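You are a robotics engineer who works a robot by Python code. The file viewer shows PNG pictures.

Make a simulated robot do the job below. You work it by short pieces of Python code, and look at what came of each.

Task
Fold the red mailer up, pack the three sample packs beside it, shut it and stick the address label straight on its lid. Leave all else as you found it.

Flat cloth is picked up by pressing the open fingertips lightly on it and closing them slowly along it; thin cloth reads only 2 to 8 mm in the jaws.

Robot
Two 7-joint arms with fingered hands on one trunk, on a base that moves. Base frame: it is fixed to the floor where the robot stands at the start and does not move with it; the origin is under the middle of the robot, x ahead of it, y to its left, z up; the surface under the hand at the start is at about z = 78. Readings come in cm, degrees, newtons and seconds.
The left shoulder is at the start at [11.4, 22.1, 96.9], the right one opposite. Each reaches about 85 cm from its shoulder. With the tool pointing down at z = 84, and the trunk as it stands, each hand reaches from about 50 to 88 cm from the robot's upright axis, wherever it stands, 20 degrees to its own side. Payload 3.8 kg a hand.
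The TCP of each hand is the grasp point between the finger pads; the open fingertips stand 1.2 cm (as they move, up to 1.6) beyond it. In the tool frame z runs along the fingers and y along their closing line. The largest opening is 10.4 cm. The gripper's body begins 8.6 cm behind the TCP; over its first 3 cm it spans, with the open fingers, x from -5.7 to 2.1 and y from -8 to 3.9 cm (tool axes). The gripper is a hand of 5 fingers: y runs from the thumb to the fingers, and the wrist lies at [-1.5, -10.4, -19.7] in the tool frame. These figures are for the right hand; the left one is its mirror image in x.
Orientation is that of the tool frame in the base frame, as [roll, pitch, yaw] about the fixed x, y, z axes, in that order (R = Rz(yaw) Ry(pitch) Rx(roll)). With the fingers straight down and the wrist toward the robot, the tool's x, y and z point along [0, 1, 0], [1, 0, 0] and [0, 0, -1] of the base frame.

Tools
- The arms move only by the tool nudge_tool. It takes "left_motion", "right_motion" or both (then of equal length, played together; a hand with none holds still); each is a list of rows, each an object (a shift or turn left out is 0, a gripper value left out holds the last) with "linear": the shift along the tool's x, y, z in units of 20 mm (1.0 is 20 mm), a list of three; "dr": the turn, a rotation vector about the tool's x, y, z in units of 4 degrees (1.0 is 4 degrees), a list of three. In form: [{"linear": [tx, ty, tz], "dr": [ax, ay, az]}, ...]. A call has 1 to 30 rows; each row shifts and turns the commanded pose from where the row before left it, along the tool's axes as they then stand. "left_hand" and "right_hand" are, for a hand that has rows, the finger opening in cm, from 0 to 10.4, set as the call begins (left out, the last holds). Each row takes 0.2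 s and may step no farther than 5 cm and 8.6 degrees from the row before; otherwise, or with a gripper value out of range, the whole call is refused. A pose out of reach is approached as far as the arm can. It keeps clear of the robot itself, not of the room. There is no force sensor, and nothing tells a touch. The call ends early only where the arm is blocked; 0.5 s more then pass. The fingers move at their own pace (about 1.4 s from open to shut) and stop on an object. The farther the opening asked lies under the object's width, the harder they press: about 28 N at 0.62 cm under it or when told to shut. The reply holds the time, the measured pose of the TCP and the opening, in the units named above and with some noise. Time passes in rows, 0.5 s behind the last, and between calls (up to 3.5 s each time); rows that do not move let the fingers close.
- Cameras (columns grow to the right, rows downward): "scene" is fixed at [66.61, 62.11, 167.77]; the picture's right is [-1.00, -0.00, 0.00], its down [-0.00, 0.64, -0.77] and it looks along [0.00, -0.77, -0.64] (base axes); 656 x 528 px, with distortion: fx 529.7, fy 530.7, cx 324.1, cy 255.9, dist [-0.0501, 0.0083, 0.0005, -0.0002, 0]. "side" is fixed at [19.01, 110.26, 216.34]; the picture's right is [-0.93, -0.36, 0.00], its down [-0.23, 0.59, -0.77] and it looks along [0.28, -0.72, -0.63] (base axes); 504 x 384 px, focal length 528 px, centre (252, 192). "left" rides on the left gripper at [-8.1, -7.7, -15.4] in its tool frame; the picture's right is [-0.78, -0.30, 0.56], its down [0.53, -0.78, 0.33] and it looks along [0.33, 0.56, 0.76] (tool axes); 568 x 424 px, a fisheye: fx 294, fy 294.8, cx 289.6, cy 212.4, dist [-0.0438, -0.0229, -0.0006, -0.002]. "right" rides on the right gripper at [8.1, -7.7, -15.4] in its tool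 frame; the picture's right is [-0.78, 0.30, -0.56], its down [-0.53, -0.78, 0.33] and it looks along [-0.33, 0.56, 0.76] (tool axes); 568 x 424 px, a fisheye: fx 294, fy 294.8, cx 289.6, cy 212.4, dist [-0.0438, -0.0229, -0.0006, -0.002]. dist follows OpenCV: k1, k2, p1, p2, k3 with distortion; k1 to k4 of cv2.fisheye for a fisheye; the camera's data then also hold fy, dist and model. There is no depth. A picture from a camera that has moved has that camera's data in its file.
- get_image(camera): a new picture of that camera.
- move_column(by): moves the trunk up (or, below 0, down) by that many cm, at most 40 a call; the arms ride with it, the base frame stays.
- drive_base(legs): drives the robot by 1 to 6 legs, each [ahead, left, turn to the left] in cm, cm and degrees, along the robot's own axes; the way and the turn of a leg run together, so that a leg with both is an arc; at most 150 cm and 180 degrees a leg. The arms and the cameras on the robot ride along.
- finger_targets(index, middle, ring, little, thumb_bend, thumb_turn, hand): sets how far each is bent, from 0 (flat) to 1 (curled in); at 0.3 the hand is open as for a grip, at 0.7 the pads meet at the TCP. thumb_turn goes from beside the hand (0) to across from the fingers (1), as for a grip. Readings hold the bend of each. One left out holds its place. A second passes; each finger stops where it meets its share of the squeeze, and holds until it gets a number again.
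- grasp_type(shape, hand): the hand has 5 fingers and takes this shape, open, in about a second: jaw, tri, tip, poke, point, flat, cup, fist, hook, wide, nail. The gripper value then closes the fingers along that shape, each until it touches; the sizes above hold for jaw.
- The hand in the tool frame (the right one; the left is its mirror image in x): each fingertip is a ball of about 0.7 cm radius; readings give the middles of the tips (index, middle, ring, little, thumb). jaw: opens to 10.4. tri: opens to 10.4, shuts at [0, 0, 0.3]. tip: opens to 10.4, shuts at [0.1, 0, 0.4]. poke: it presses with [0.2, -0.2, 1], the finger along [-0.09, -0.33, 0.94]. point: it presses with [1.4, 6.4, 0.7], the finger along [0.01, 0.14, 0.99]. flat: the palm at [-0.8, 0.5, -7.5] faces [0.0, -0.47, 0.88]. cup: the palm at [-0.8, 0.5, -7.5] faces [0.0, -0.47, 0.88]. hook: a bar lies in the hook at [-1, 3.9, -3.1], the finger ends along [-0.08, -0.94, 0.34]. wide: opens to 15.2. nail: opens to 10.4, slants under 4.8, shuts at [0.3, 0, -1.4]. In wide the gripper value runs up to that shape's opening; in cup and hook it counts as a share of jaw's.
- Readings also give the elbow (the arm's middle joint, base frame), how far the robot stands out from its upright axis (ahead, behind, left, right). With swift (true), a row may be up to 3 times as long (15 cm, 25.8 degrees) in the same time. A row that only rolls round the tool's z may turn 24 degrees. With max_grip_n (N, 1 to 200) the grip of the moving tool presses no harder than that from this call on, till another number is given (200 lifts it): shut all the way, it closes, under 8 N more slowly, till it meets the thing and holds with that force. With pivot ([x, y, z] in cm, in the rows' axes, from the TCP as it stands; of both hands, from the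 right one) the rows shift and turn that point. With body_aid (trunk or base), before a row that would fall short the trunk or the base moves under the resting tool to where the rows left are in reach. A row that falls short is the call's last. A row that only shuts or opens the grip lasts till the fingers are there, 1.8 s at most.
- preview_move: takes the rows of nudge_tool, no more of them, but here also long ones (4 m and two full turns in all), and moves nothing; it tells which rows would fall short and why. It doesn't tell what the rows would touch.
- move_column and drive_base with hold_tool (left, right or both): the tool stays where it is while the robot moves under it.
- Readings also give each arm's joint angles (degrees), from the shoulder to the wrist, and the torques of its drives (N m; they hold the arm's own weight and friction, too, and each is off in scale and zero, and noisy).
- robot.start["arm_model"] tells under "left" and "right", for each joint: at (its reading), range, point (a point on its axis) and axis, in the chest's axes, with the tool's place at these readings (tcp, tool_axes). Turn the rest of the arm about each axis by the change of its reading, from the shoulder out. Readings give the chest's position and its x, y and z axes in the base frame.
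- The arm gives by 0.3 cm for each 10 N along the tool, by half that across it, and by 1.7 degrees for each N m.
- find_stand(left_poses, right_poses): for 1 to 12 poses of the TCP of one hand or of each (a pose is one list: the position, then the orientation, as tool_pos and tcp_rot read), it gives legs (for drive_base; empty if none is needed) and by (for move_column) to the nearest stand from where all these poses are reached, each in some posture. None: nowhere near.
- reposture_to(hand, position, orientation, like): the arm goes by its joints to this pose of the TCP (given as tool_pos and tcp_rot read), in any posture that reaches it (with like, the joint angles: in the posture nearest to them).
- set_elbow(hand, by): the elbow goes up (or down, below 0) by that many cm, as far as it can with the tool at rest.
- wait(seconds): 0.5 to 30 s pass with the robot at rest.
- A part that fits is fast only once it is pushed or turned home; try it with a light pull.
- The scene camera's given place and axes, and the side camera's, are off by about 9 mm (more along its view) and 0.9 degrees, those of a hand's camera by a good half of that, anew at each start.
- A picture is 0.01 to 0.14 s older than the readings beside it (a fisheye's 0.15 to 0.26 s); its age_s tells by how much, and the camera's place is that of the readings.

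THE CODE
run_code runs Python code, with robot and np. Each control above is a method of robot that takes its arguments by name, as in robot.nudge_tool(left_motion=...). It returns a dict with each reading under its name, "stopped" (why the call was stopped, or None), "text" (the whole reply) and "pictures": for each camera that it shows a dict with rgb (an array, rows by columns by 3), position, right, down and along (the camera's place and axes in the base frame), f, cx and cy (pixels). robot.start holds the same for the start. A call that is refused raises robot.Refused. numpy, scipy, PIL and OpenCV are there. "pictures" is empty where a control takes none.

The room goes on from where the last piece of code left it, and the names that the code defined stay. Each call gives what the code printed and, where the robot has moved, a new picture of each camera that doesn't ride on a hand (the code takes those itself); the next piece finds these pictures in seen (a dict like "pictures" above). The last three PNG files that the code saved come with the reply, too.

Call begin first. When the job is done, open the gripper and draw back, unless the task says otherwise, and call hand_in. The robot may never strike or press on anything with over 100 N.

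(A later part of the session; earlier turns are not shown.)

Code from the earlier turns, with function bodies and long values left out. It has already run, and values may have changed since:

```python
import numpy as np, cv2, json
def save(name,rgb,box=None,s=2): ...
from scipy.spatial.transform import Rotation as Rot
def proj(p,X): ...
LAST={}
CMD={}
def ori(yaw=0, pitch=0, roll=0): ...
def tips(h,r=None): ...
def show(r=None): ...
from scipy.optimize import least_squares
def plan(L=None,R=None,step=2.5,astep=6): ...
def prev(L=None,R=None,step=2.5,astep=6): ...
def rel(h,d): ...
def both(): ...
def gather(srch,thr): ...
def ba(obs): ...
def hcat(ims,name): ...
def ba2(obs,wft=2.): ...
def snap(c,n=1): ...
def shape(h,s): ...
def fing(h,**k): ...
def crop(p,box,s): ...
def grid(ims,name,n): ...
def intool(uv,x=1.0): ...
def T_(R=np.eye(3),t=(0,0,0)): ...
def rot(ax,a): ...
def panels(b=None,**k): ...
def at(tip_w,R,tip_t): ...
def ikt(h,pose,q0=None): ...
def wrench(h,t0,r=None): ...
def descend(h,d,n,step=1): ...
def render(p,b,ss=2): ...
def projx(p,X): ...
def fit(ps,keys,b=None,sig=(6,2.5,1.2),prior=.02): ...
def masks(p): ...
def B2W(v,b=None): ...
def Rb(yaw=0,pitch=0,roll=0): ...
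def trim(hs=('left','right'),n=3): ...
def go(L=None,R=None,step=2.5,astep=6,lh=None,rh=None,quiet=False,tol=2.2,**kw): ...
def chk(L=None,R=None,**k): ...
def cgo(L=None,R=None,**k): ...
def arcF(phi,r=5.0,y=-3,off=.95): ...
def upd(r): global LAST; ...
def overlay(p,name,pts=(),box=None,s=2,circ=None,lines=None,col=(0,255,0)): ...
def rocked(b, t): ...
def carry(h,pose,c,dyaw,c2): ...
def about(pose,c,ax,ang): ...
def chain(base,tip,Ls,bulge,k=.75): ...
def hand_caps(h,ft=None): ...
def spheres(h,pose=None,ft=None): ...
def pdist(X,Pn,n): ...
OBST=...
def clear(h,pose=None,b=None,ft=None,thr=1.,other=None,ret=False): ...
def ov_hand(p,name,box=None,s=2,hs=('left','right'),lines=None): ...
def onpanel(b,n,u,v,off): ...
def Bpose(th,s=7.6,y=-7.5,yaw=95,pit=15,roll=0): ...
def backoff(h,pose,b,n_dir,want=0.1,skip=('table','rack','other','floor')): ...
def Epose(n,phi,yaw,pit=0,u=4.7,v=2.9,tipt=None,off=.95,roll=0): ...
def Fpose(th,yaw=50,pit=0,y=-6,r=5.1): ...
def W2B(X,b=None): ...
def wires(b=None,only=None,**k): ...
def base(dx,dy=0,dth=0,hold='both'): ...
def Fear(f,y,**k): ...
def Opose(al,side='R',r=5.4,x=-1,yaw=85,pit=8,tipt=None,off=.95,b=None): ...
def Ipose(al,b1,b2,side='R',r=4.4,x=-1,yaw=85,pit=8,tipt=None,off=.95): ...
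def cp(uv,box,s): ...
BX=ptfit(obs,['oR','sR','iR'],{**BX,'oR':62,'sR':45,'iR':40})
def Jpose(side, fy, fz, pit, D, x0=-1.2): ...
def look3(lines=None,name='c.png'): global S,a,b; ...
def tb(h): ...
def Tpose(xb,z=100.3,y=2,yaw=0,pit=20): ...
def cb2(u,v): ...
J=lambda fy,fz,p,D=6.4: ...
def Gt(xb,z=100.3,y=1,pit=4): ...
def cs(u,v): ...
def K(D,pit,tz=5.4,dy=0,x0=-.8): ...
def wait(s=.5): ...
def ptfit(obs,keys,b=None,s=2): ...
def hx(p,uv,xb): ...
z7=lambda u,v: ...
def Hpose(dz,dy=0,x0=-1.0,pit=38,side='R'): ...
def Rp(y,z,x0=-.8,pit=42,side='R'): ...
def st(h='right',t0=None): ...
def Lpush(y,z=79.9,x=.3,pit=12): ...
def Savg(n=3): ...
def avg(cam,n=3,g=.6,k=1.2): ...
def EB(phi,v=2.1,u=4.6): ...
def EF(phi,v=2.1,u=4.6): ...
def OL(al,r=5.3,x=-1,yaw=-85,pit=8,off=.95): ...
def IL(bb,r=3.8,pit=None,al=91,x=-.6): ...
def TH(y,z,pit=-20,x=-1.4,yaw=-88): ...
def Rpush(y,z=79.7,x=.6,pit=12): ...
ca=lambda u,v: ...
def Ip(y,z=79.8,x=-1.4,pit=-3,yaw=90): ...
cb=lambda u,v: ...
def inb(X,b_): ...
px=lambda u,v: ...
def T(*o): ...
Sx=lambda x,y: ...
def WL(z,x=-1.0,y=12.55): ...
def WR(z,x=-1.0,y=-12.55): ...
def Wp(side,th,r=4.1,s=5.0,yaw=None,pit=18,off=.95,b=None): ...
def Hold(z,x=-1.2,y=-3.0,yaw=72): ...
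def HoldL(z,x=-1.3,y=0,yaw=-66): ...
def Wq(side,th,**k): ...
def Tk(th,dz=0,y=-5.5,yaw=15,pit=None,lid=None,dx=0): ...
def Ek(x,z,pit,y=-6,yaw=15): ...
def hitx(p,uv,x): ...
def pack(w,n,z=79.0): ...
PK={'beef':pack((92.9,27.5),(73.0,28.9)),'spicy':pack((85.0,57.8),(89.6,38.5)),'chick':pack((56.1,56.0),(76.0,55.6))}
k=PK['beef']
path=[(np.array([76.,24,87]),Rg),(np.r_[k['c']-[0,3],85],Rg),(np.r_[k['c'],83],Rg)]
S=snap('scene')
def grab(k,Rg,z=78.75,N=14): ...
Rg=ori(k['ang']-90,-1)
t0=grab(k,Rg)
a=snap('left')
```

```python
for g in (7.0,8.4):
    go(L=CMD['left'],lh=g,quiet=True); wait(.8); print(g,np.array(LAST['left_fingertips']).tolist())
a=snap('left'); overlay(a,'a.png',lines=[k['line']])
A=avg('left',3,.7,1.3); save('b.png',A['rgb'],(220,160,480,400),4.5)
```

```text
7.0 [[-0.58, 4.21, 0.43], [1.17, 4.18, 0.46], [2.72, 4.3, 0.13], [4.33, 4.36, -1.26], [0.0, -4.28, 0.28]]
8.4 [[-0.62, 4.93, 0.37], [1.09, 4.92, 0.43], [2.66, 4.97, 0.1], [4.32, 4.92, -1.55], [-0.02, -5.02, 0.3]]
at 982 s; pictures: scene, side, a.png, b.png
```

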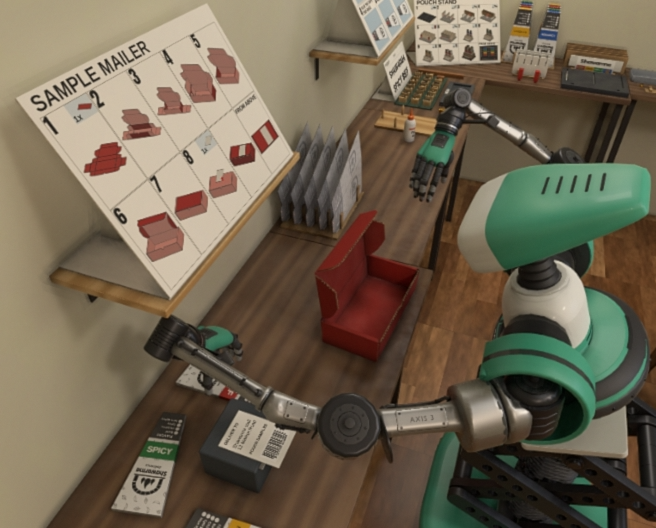

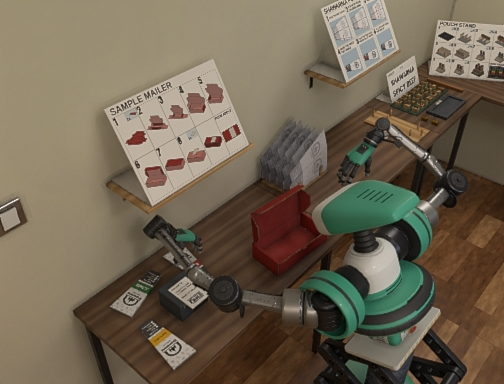

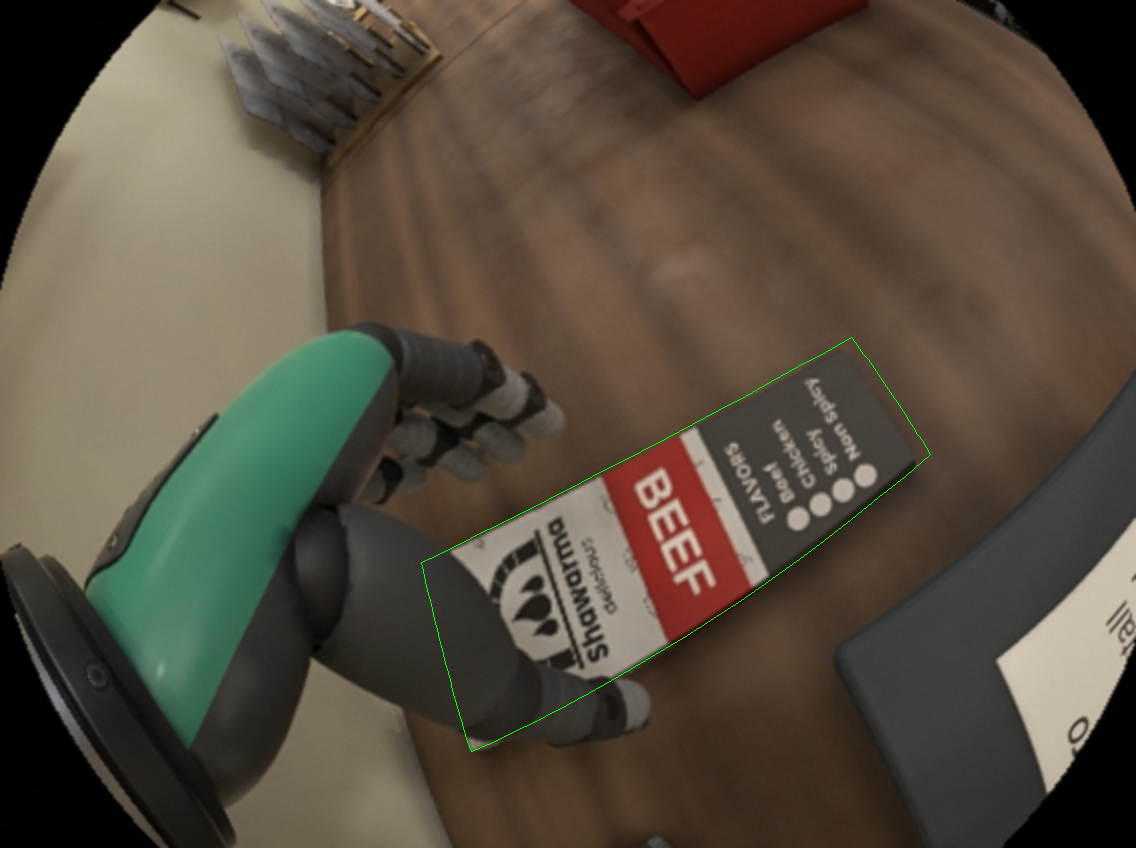

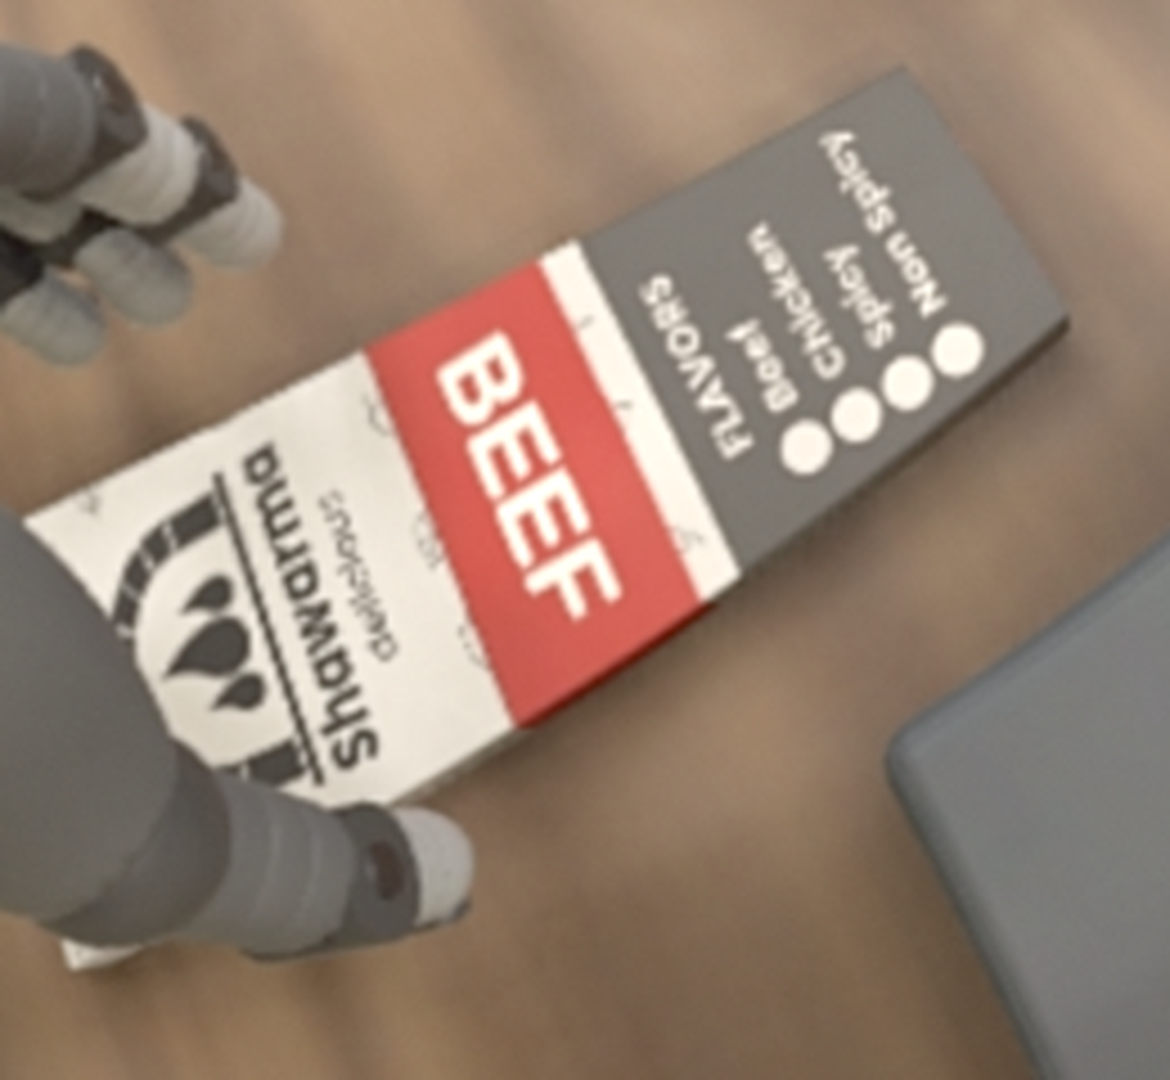

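```python
def grab(k,Rg,N=20,F0=2.0):
    go(L=(np.r_[k['c'],79.8],Rg),step=1,quiet=True); t0=np.array(LAST['left_joint torques'])
    for z in (79.3,79.15,79.0,78.9,78.8,78.7):
        go(L=(np.r_[k['c'],z],Rg),step=.4,quiet=True); F=wrench('left',t0); print(z,tips('left')[:,2].round(2),F)
        if F[2]>F0: break
    go(L=CMD['left'],lh=0,max_grip_n=N,quiet=True); wait(.7)
    print(tips('left').round(2),wrench('left',t0)); show()
    return t0
Rg=ori(k['ang']-90,1.3)
t0=grab(k,Rg)
go(L=rel('left',[0,0,1.5]),step=.3); print(wrench('left',t0),LAST['left_fingertips'])
a=snap('left'); overlay(a,'a.png',lines=[k['line']+[0,0,1.3]])
```

```text
79.3 [79.16 79.1  79.42 81.07 79.01] [-0.11  0.2   1.47]
79.15 [78.89 78.83 79.15 80.8  78.74] [ 1.2  -1.03  0.47]
79.0 [78.88 78.82 79.14 80.79 78.73] [ 0.61 -1.8   3.14]
[[82.89 24.77 78.85]
 [84.54 24.41 78.87]
 [86.11 24.29 79.27]
 [87.83 24.58 80.4 ]
 [84.07 32.37 78.83]] [0.67 1.35 4.02]
left [83.73 28.16 79.2 ]  err [-0.14  0.02  0.2 ] ang 0.3 gap 6.2 q [101.4, 33.6, -59.1, 43.5, 103.9, -97.7, -82.4]
right [ 55.17 -33.06  95.72]  err [-0.02 -0.06 -0.09] ang 0.1 gap 9.84 q [103.7, 99.2, -52.9, 108.0, 139.7, -97.1, -55.9]
left [83.74 28.07 80.54]  err [-0.13 -0.06  0.04] ang 0.2 gap 6.09 q [102.7, 33.2, -58.6, 42.9, 103.9, -99.0, -81.8]
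right [ 55.21 -33.07  95.72]  err [ 0.02 -0.07 -0.09] ang 0.0 gap 9.84 q [103.7, 99.2, -52.9, 108.0, 139.7, -97.1, -55.9]
[ 0.06 -0.    0.17] [[-0.6, 3.43, 0.41], [1.07, 3.67, 0.39], [2.84, 3.37, -0.02], [4.31, 3.32, -1.15], [0.08, -4.17, 0.23]]
at 988 s; pictures: scene, side, a.png
```

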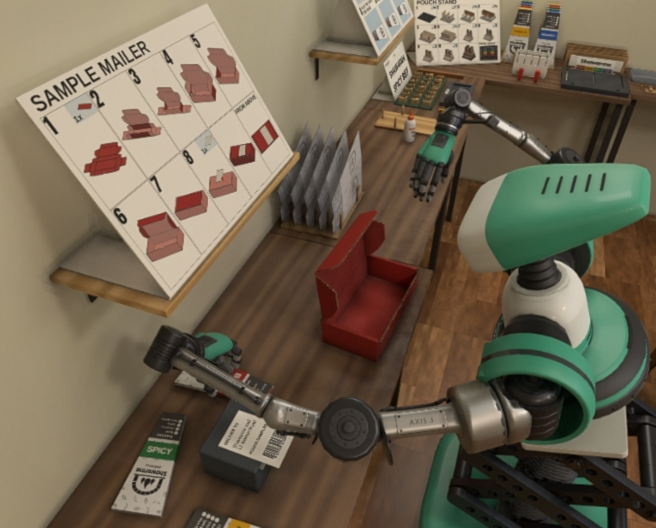

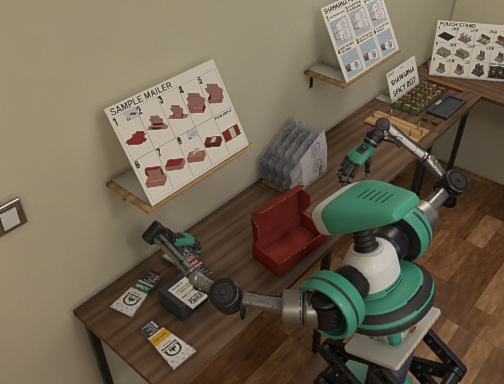

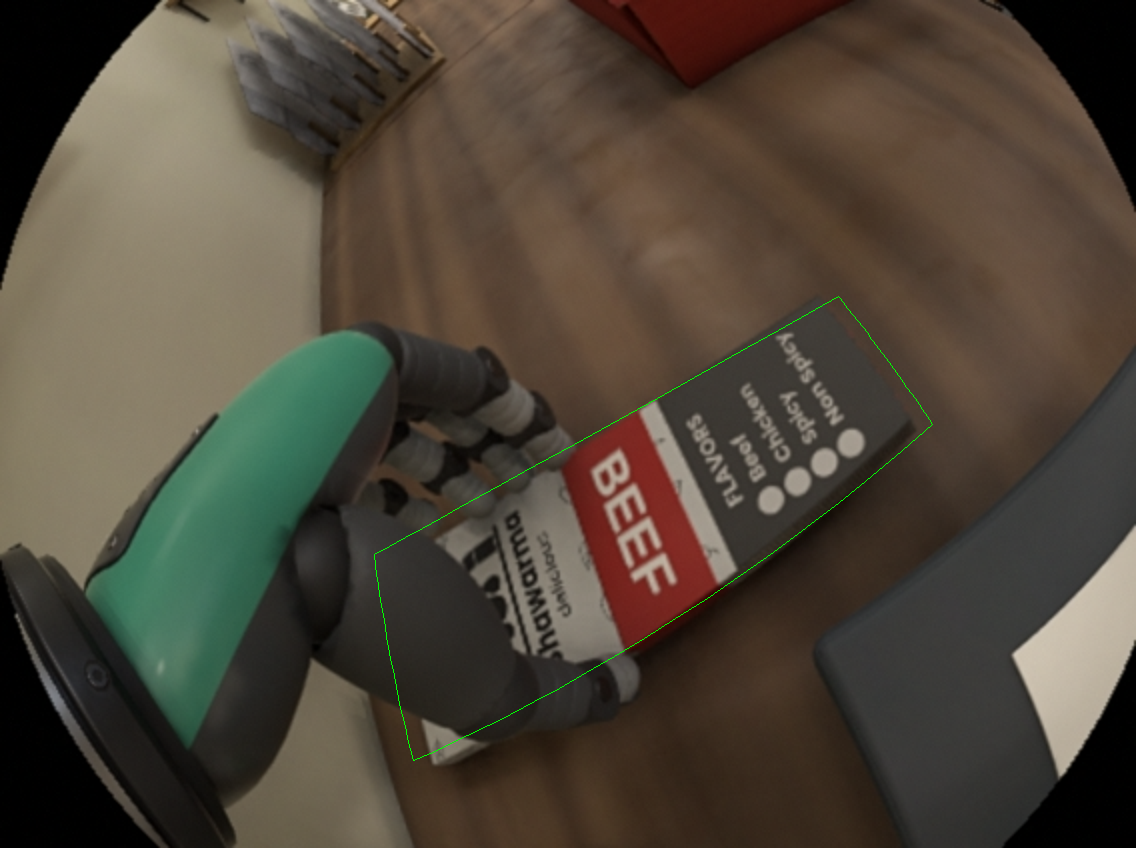

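```python
S=Savg(4); Sd=avg('side',4,.7,1.2); A=avg('left',3,.6,1.3)
overlay(S,'c.png',[],(160,325,290,425),8,lines=[k['line']]); save('a.png',A['rgb'],(180,130,480,400),4)
Bq=avg('right',3,.6,1.3); save('b.png',Bq['rgb'],(300,0,450,130),7)
print(LAST['left_fingertips'])
```

```text
[[-0.6, 3.43, 0.41], [1.07, 3.67, 0.39], [2.84, 3.37, -0.02], [4.31, 3.32, -1.15], [0.08, -4.17, 0.23]]
at 988 s; pictures: c.png, a.png, b.png
```

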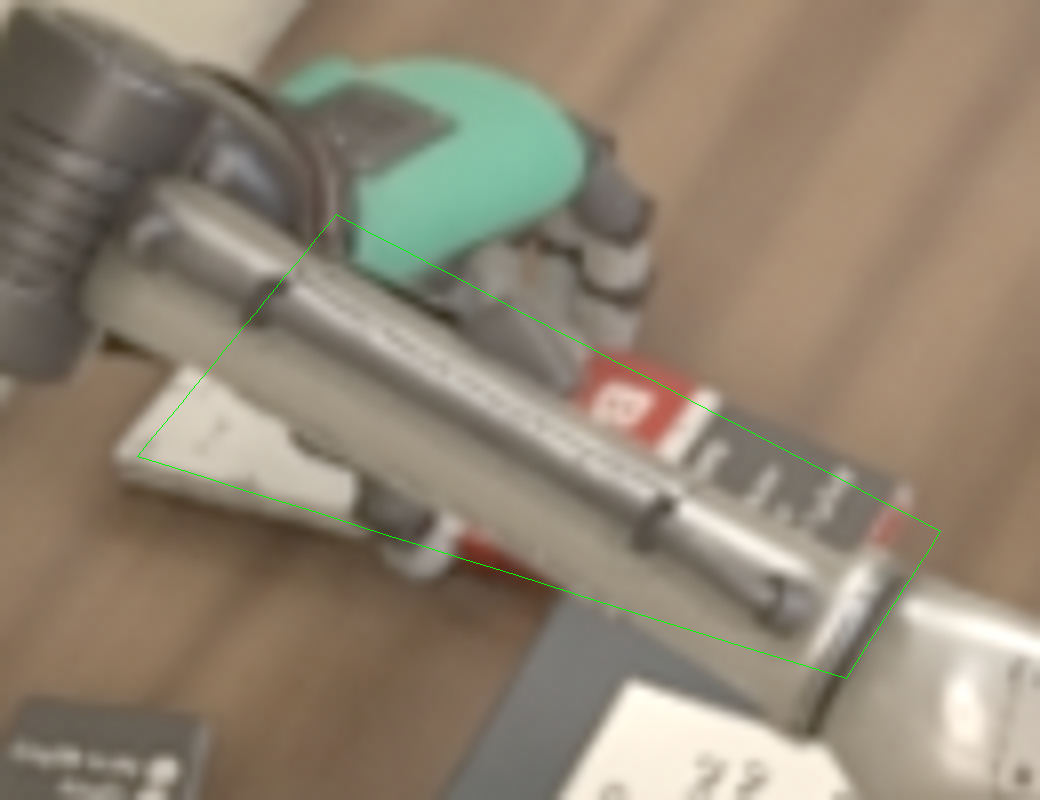

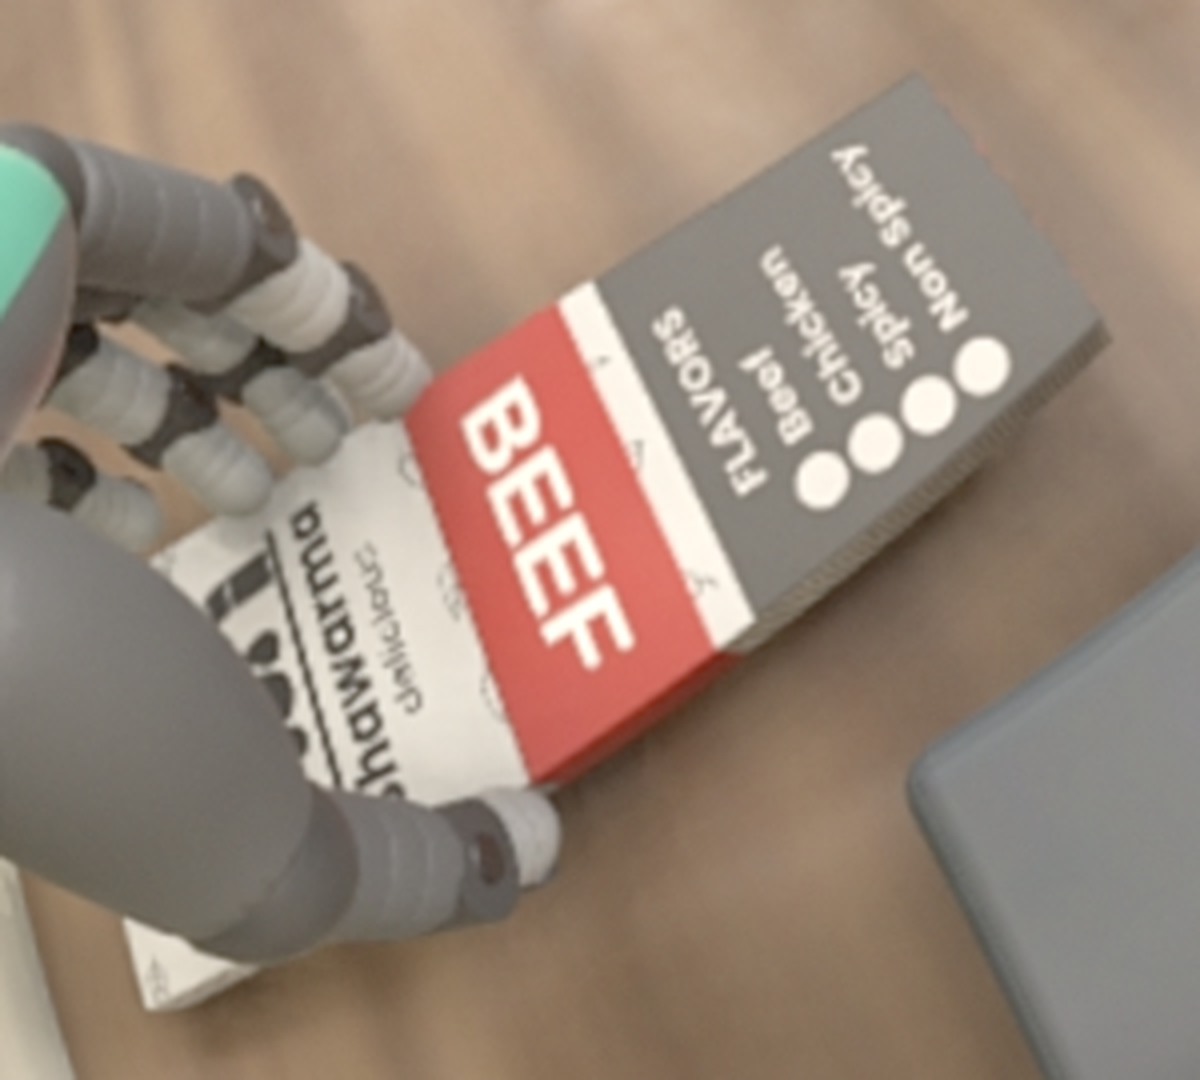

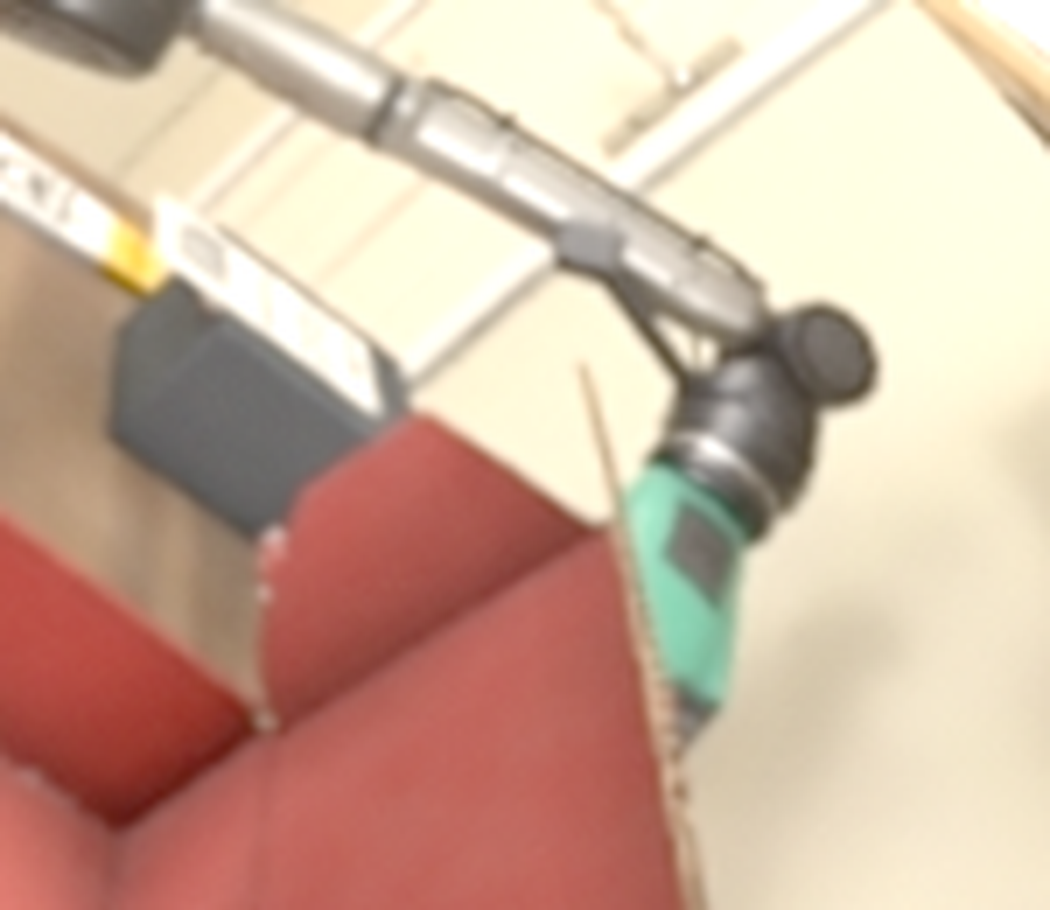

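```python
def pkpt(d,side,L=19.7): return np.array([9.05-d,side*(4.42-(4.42-2.35)*d/L),0])   # x toward the wide end, top face
def pkfit(p,obs,x0):
    def f(x):
        R=Rot.from_rotvec(x[3:]).as_matrix(); return np.concatenate([proj(p,x[:3]+R@pkpt(d,s_))-np.array(uv) for (d,s_),uv in obs])
    r=least_squares(f,x0); R=Rot.from_rotvec(r.x[3:]); print(r.x[:3].round(2),R.as_euler('xyz',degrees=True).round(1),r.fun.round(1)); return r.x[:3],R.as_matrix()
cc=lambda u,v:(180+u/4-.5,130+v/4-.5)
obs=[((19.7,-1),cc(915,72)),((19.7,1),cc(1098,318)),((13.8,-1),cc(595,282)),((13.8,1),cc(755,622)),((9.9,-1),cc(403,415)),((9.9,1),cc(532,782)),((0,1),cc(148,1008))]
c_,R_=pkfit(A,obs,np.r_[k['c'],80,0,0,0])
print([(c_+R_@pkpt(d,s_)).round(1) for d in (0,19.7) for s_ in (-1,1)])
print((tips('left')-c_)@R_)
```

```text
[84.11 28.15 79.81] [ 2.3  4.9 -2.6] [-0.2  0.5  1.1 -0.1 -0.8  1.2 -1.  -0.   0.5 -1.7  0.3 -0.5  0.2  0.8]
[array([92.9, 23.3, 78.9]), array([93.3, 32.1, 79.2]), array([73.4, 26.3, 80.6]), array([73.6, 31. , 80.8])]
[[-1.09 -3.5   0.44]
 [ 0.56 -3.77  0.62]
 [ 2.3  -3.49  1.16]
 [ 3.67 -3.41  2.4 ]
 [-0.21  4.08  0.22]]
at 988 s; pictures: none, as the robot has not moved
```

```python
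lines=[np.array([c_+R_@(pkpt(d,1)-[0,0,t]) for d in (0,19.7)]) for t in (0,.8)]
overlay(A,'a.png',[],(290,190,470,350),7,lines=lines)
save('b.png',A['rgb'],(290,190,470,350),7)
go(L=rel('left',[0,0,-1.5]),step=.3,quiet=True)
go(L=CMD['left'],lh=9,quiet=True); wait(.6); go(L=rel('left',[0,0,2.5]),step=.8,quiet=True)
a=avg('left',3,.6,1.3); overlay(a,'c.png',lines=[k['line']])
```

```text
at 993 s; pictures: scene, side, a.png, b.png, c.png
```

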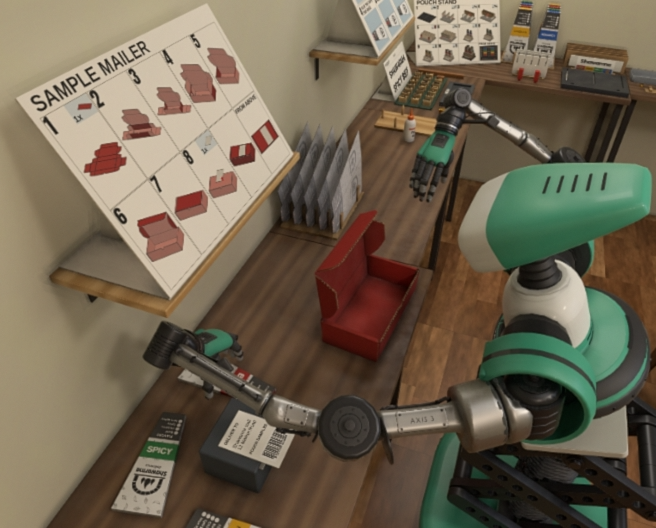

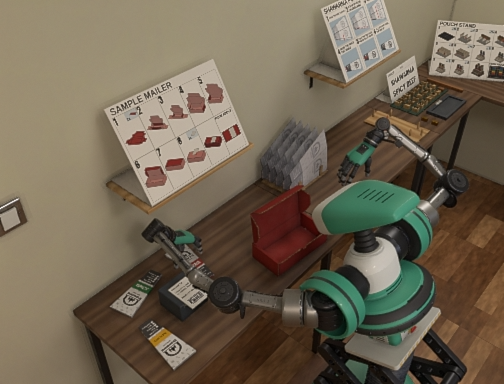

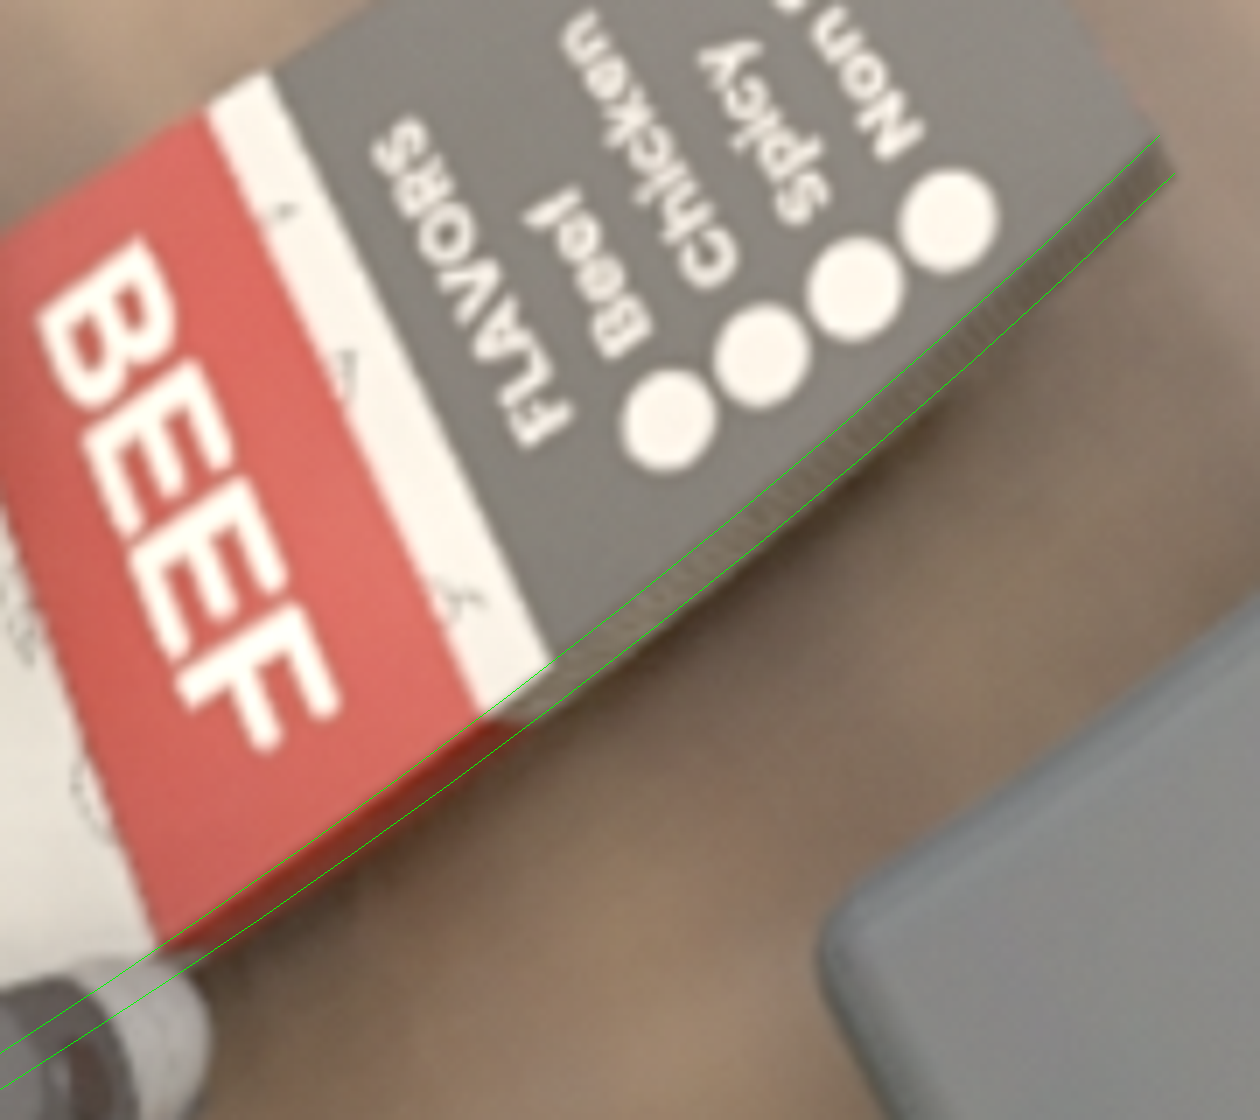

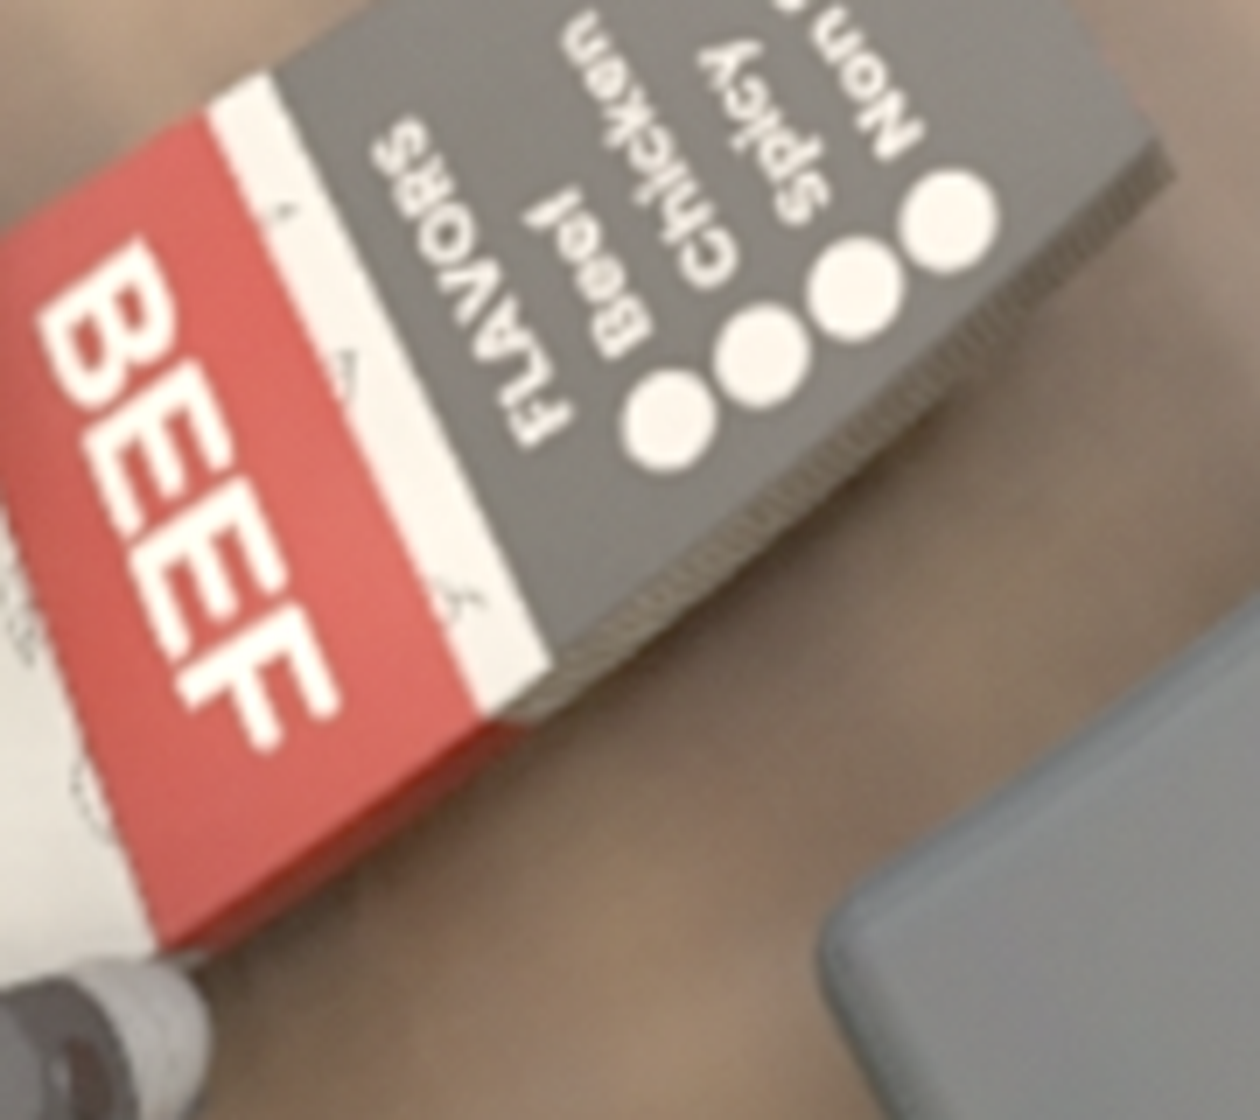

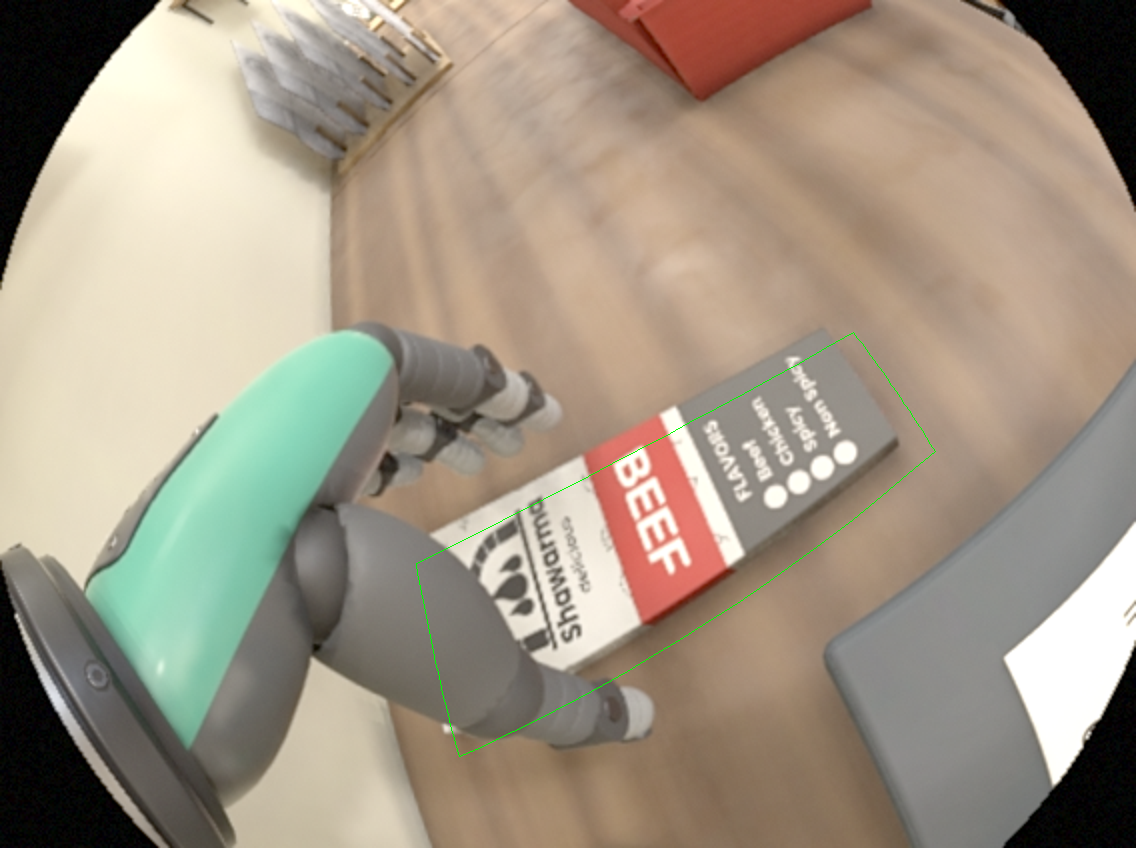

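```python
import inspect
print(PK)
show()
```

```text
{'beef': {'c': array([83.87, 28.14]), 'u': array([ 1.  , -0.07]), 'ang': np.float64(-4.0242284682727005), 'line': array([[93.21, 31.94, 79.  ],
       [92.59, 23.06, 79.  ],
       [72.83, 26.51, 79.  ],
       [73.17, 31.29, 79.  ],
       [93.21, 31.94, 79.  ]])}, 'spicy': {'c': array([87.1, 49. ]), 'u': array([-0.23,  0.97]), 'ang': np.float64(103.40587524113656), 'line': array([[80.67, 56.77, 79.  ],
       [89.33, 58.83, 79.  ],
       [91.93, 39.06, 79.  ],
       [87.27, 37.94, 79.  ],
       [80.67, 56.77, 79.  ]])}, 'chick': {'c': array([65.15, 55.82]), 'u': array([-1.  ,  0.02]), 'ang': np.float64(178.84848110603625), 'line': array([[56.01, 51.55, 79.  ],
       [56.19, 60.45, 79.  ],
       [76.05, 58.  , 79.  ],
       [75.95, 53.2 , 79.  ],
       [56.01, 51.55, 79.  ]])}}
left [83.62 28.09 81.56]  err [-0.26 -0.04  0.06] ang 0.2 gap 8.95 q [103.8, 33.5, -59.8, 43.1, 105.2, -99.0, -81.2]
right [ 55.22 -33.04  95.7 ]  err [ 0.02 -0.03 -0.11] ang 0.0 gap 9.84 q [103.6, 99.2, -53.1, 108.0, 139.7, -96.9, -56.1]
at 993 s; pictures: none, as the robot has not moved
```

```python
S=snap('scene'); a=snap('left'); D=snap('side')
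save('a.png',a['rgb'],None,2); save('b.png',S['rgb'],None,2); save('c.png',D['rgb'],None,2)
print(robot.start.keys())
print(robot.start.get('text','')[:3000])
```

```text
dict_keys(['stopped', 'text', 'time', 'left_tool_pos', 'left_tcp_rot', 'left_finger_gap', 'left_shape', 'left_bend', 'left_fingertips', 'left_joint angles', 'left_joint torques', 'left_elbow', 'right_tool_pos', 'right_tcp_rot', 'right_finger_gap', 'right_shape', 'right_bend', 'right_fingertips', 'right_joint angles', 'right_joint torques', 'right_elbow', 'trunk travel left (down, up)', 'robot x, y, heading', 'stands out', 'chest position', 'chest axes', 'pictures', 'arm_model'])
time: 0.0
left_tool_pos: [43.99, 16.68, 100.0]
left_tcp_rot: [180.0, -0.1, 90.1]
left_finger_gap: 10.37
left_shape: jaw
left_bend: [0.3, 0.3, 0.3, 0.3, 0.3, 0.97]
left_fingertips: [[-0.61, 5.81, 0.23], [1.12, 5.9, 0.37], [2.73, 6.04, -0.05], [4.4, 5.76, -1.93], [0.02, -5.88, 0.23]]
left_joint angles: [114.7, 53.6, -44.4, 129.2, 84.9, -115.2, 66.5]
left_joint torques: [10.04, -0.86, 5.54, -2.64, -0.7, 0.25, -0.06]
left_elbow: [30.45, 44.25, 99.87]
right_tool_pos: [51.37, -18.14, 99.87]
right_tcp_rot: [-179.9, 0.0, 90.0]
right_finger_gap: 10.37
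right_shape: jaw
right_bend: [0.3, 0.3, 0.3, 0.3, 0.3, 0.97]
right_fingertips: [[0.63, 5.83, 0.27], [-1.08, 5.86, 0.4], [-2.76, 5.91, -0.02], [-4.31, 5.71, -1.92], [-0.04, -5.93, 0.22]]
right_joint angles: [106.9, 48.2, -41.4, 117.8, -108.1, 114.4, -126.0]
right_joint torques: [9.39, -0.44, 4.25, -0.08, -0.55, -0.5, -0.13]
right_elbow: [32.41, -42.33, 97.35]
trunk travel left (down, up): [-7.5, 38.1]
robot x, y, heading: [-0.22, -0.35, -0.0]
stands out: [58.9, 31.6, 51.9, 50.4]
chest position: [7.75, 0.02, 98.42]
chest axes: [[0.9295, 0.0, -0.3689], [0.0, 1.0, 0.0], [0.3689, 0.0, 0.9295]]
at 993 s; pictures: a.png, b.png, c.png
```

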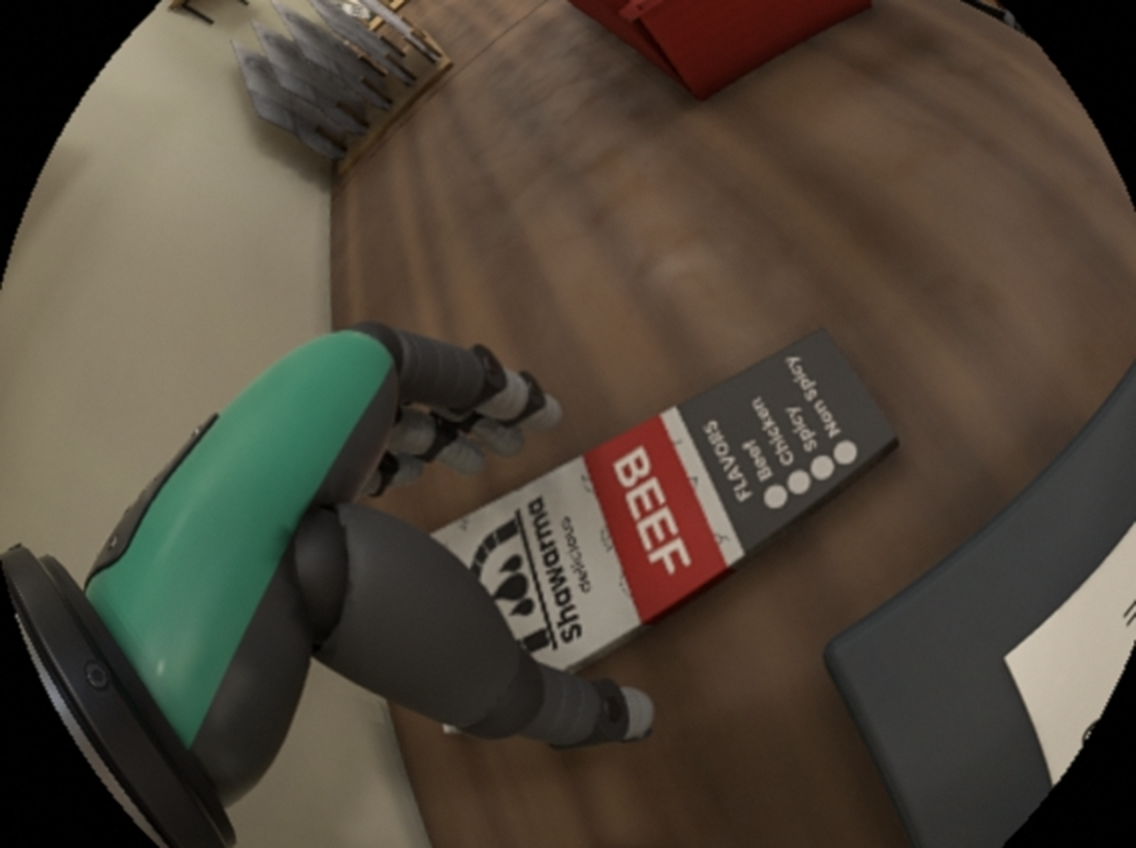

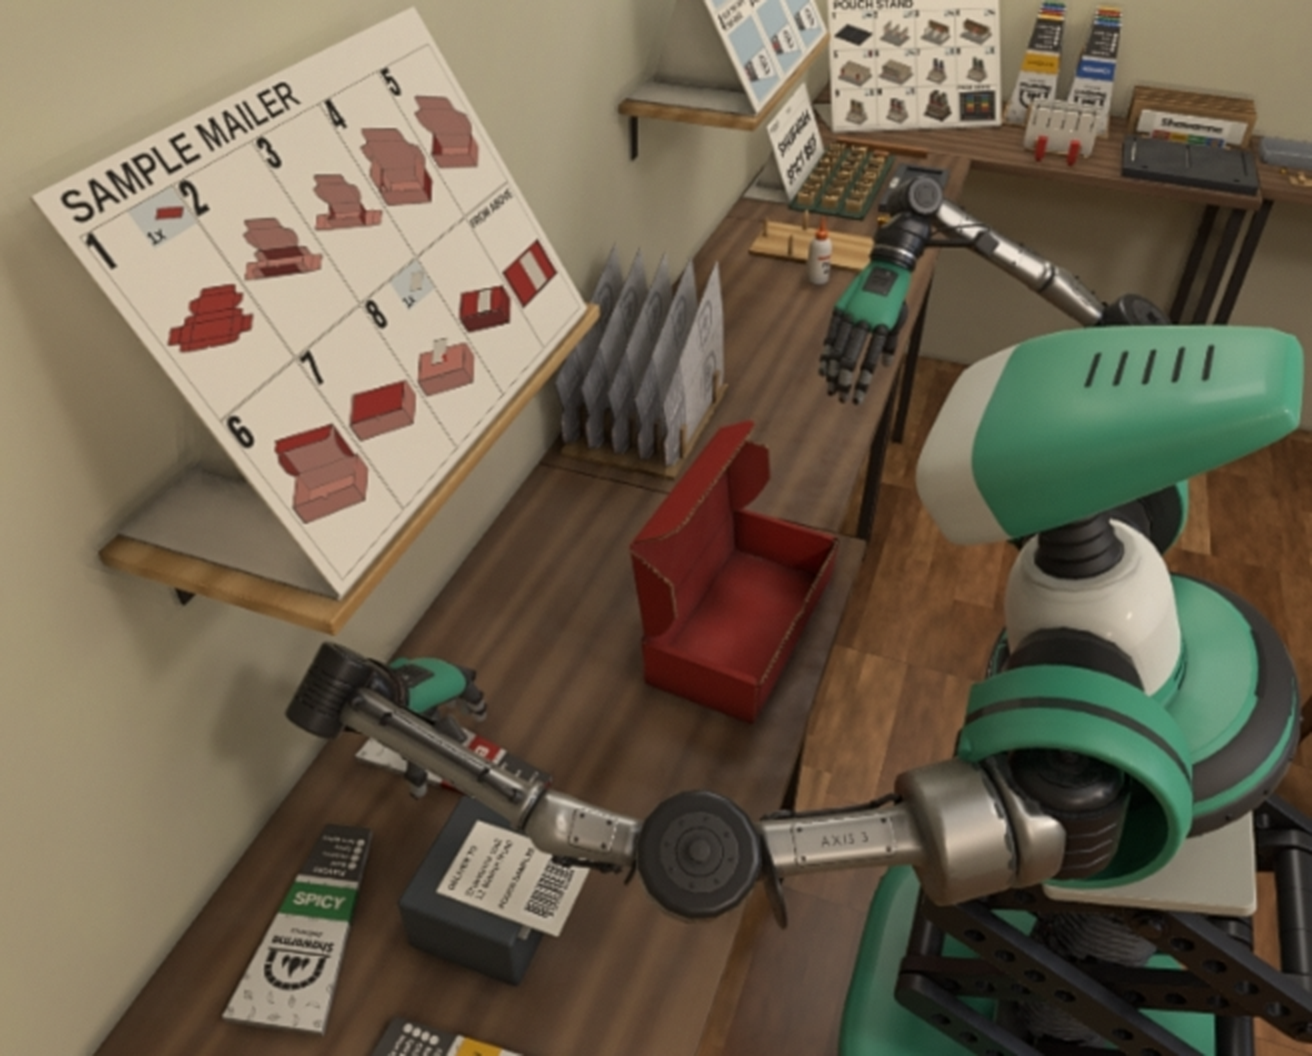

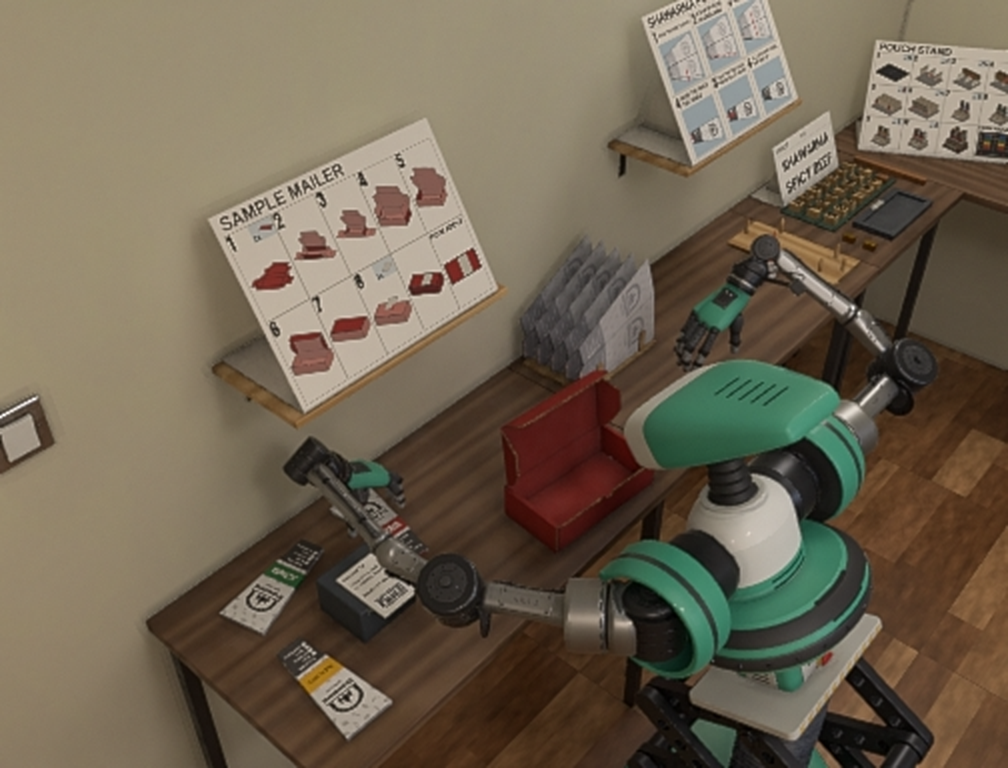

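```python
go(L=rel('left',[0,0,1.0]),quiet=True)
shape('left','tri'); print(np.array(LAST['left_fingertips']),LAST['left_bend'])
for g in (8.5,7.0,6.2,8.5):
    go(L=CMD['left'],lh=g,quiet=True); wait(.5); print(g,LAST['left_finger_gap'],np.array(LAST['left_fingertips']).round(2).tolist(),LAST['left_bend'])
a=avg('left',4); save('a.png',a['rgb'],None,2); show()
```

```text
[[-0.95  5.97  0.31]
 [ 0.91  5.88  0.41]
 [ 2.51 -0.66 -5.12]
 [ 3.61 -0.94 -5.61]
 [ 0.02 -5.9   0.17]] [0.31, 0.3, 0.93, 0.93, 0.33, 0.97]
8.5 8.53 [[-0.89, 5.02, 0.35], [0.89, 5.09, 0.43], [2.5, -0.68, -5.47], [3.68, -0.82, -6.19], [-0.04, -5.05, 0.29]] [0.37, 0.37, 0.95, 0.96, 0.37, 0.98]
7.0 6.85 [[-0.97, 4.05, 0.33], [0.95, 4.22, 0.45], [2.5, -0.68, -5.47], [3.68, -0.82, -6.19], [0.06, -4.31, 0.33]] [0.44, 0.43, 0.95, 0.96, 0.44, 0.99]
6.2 6.14 [[-0.91, 3.76, 0.34], [0.85, 3.86, 0.46], [2.5, -0.68, -5.47], [3.55, -0.85, -6.18], [0.01, -3.88, 0.39]] [0.46, 0.46, 0.95, 0.96, 0.47, 0.99]
8.5 8.46 [[-0.9, 5.06, 0.41], [0.93, 4.83, 0.35], [2.5, -0.68, -5.47], [3.55, -0.85, -6.18], [0.01, -5.1, 0.29]] [0.37, 0.37, 0.95, 0.96, 0.38, 0.98]
left [83.75 28.22 82.39]  err [-0.12  0.08 -0.11] ang 0.2 gap 8.46 q [104.8, 33.2, -59.6, 42.4, 105.0, -99.9, -80.9]
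right [ 55.23 -33.03  95.68]  err [ 0.03 -0.03 -0.12] ang 0.0 gap 9.84 q [103.6, 99.2, -53.1, 108.0, 139.7, -96.9, -56.1]
at 1001 s; pictures: scene, side, a.png
```

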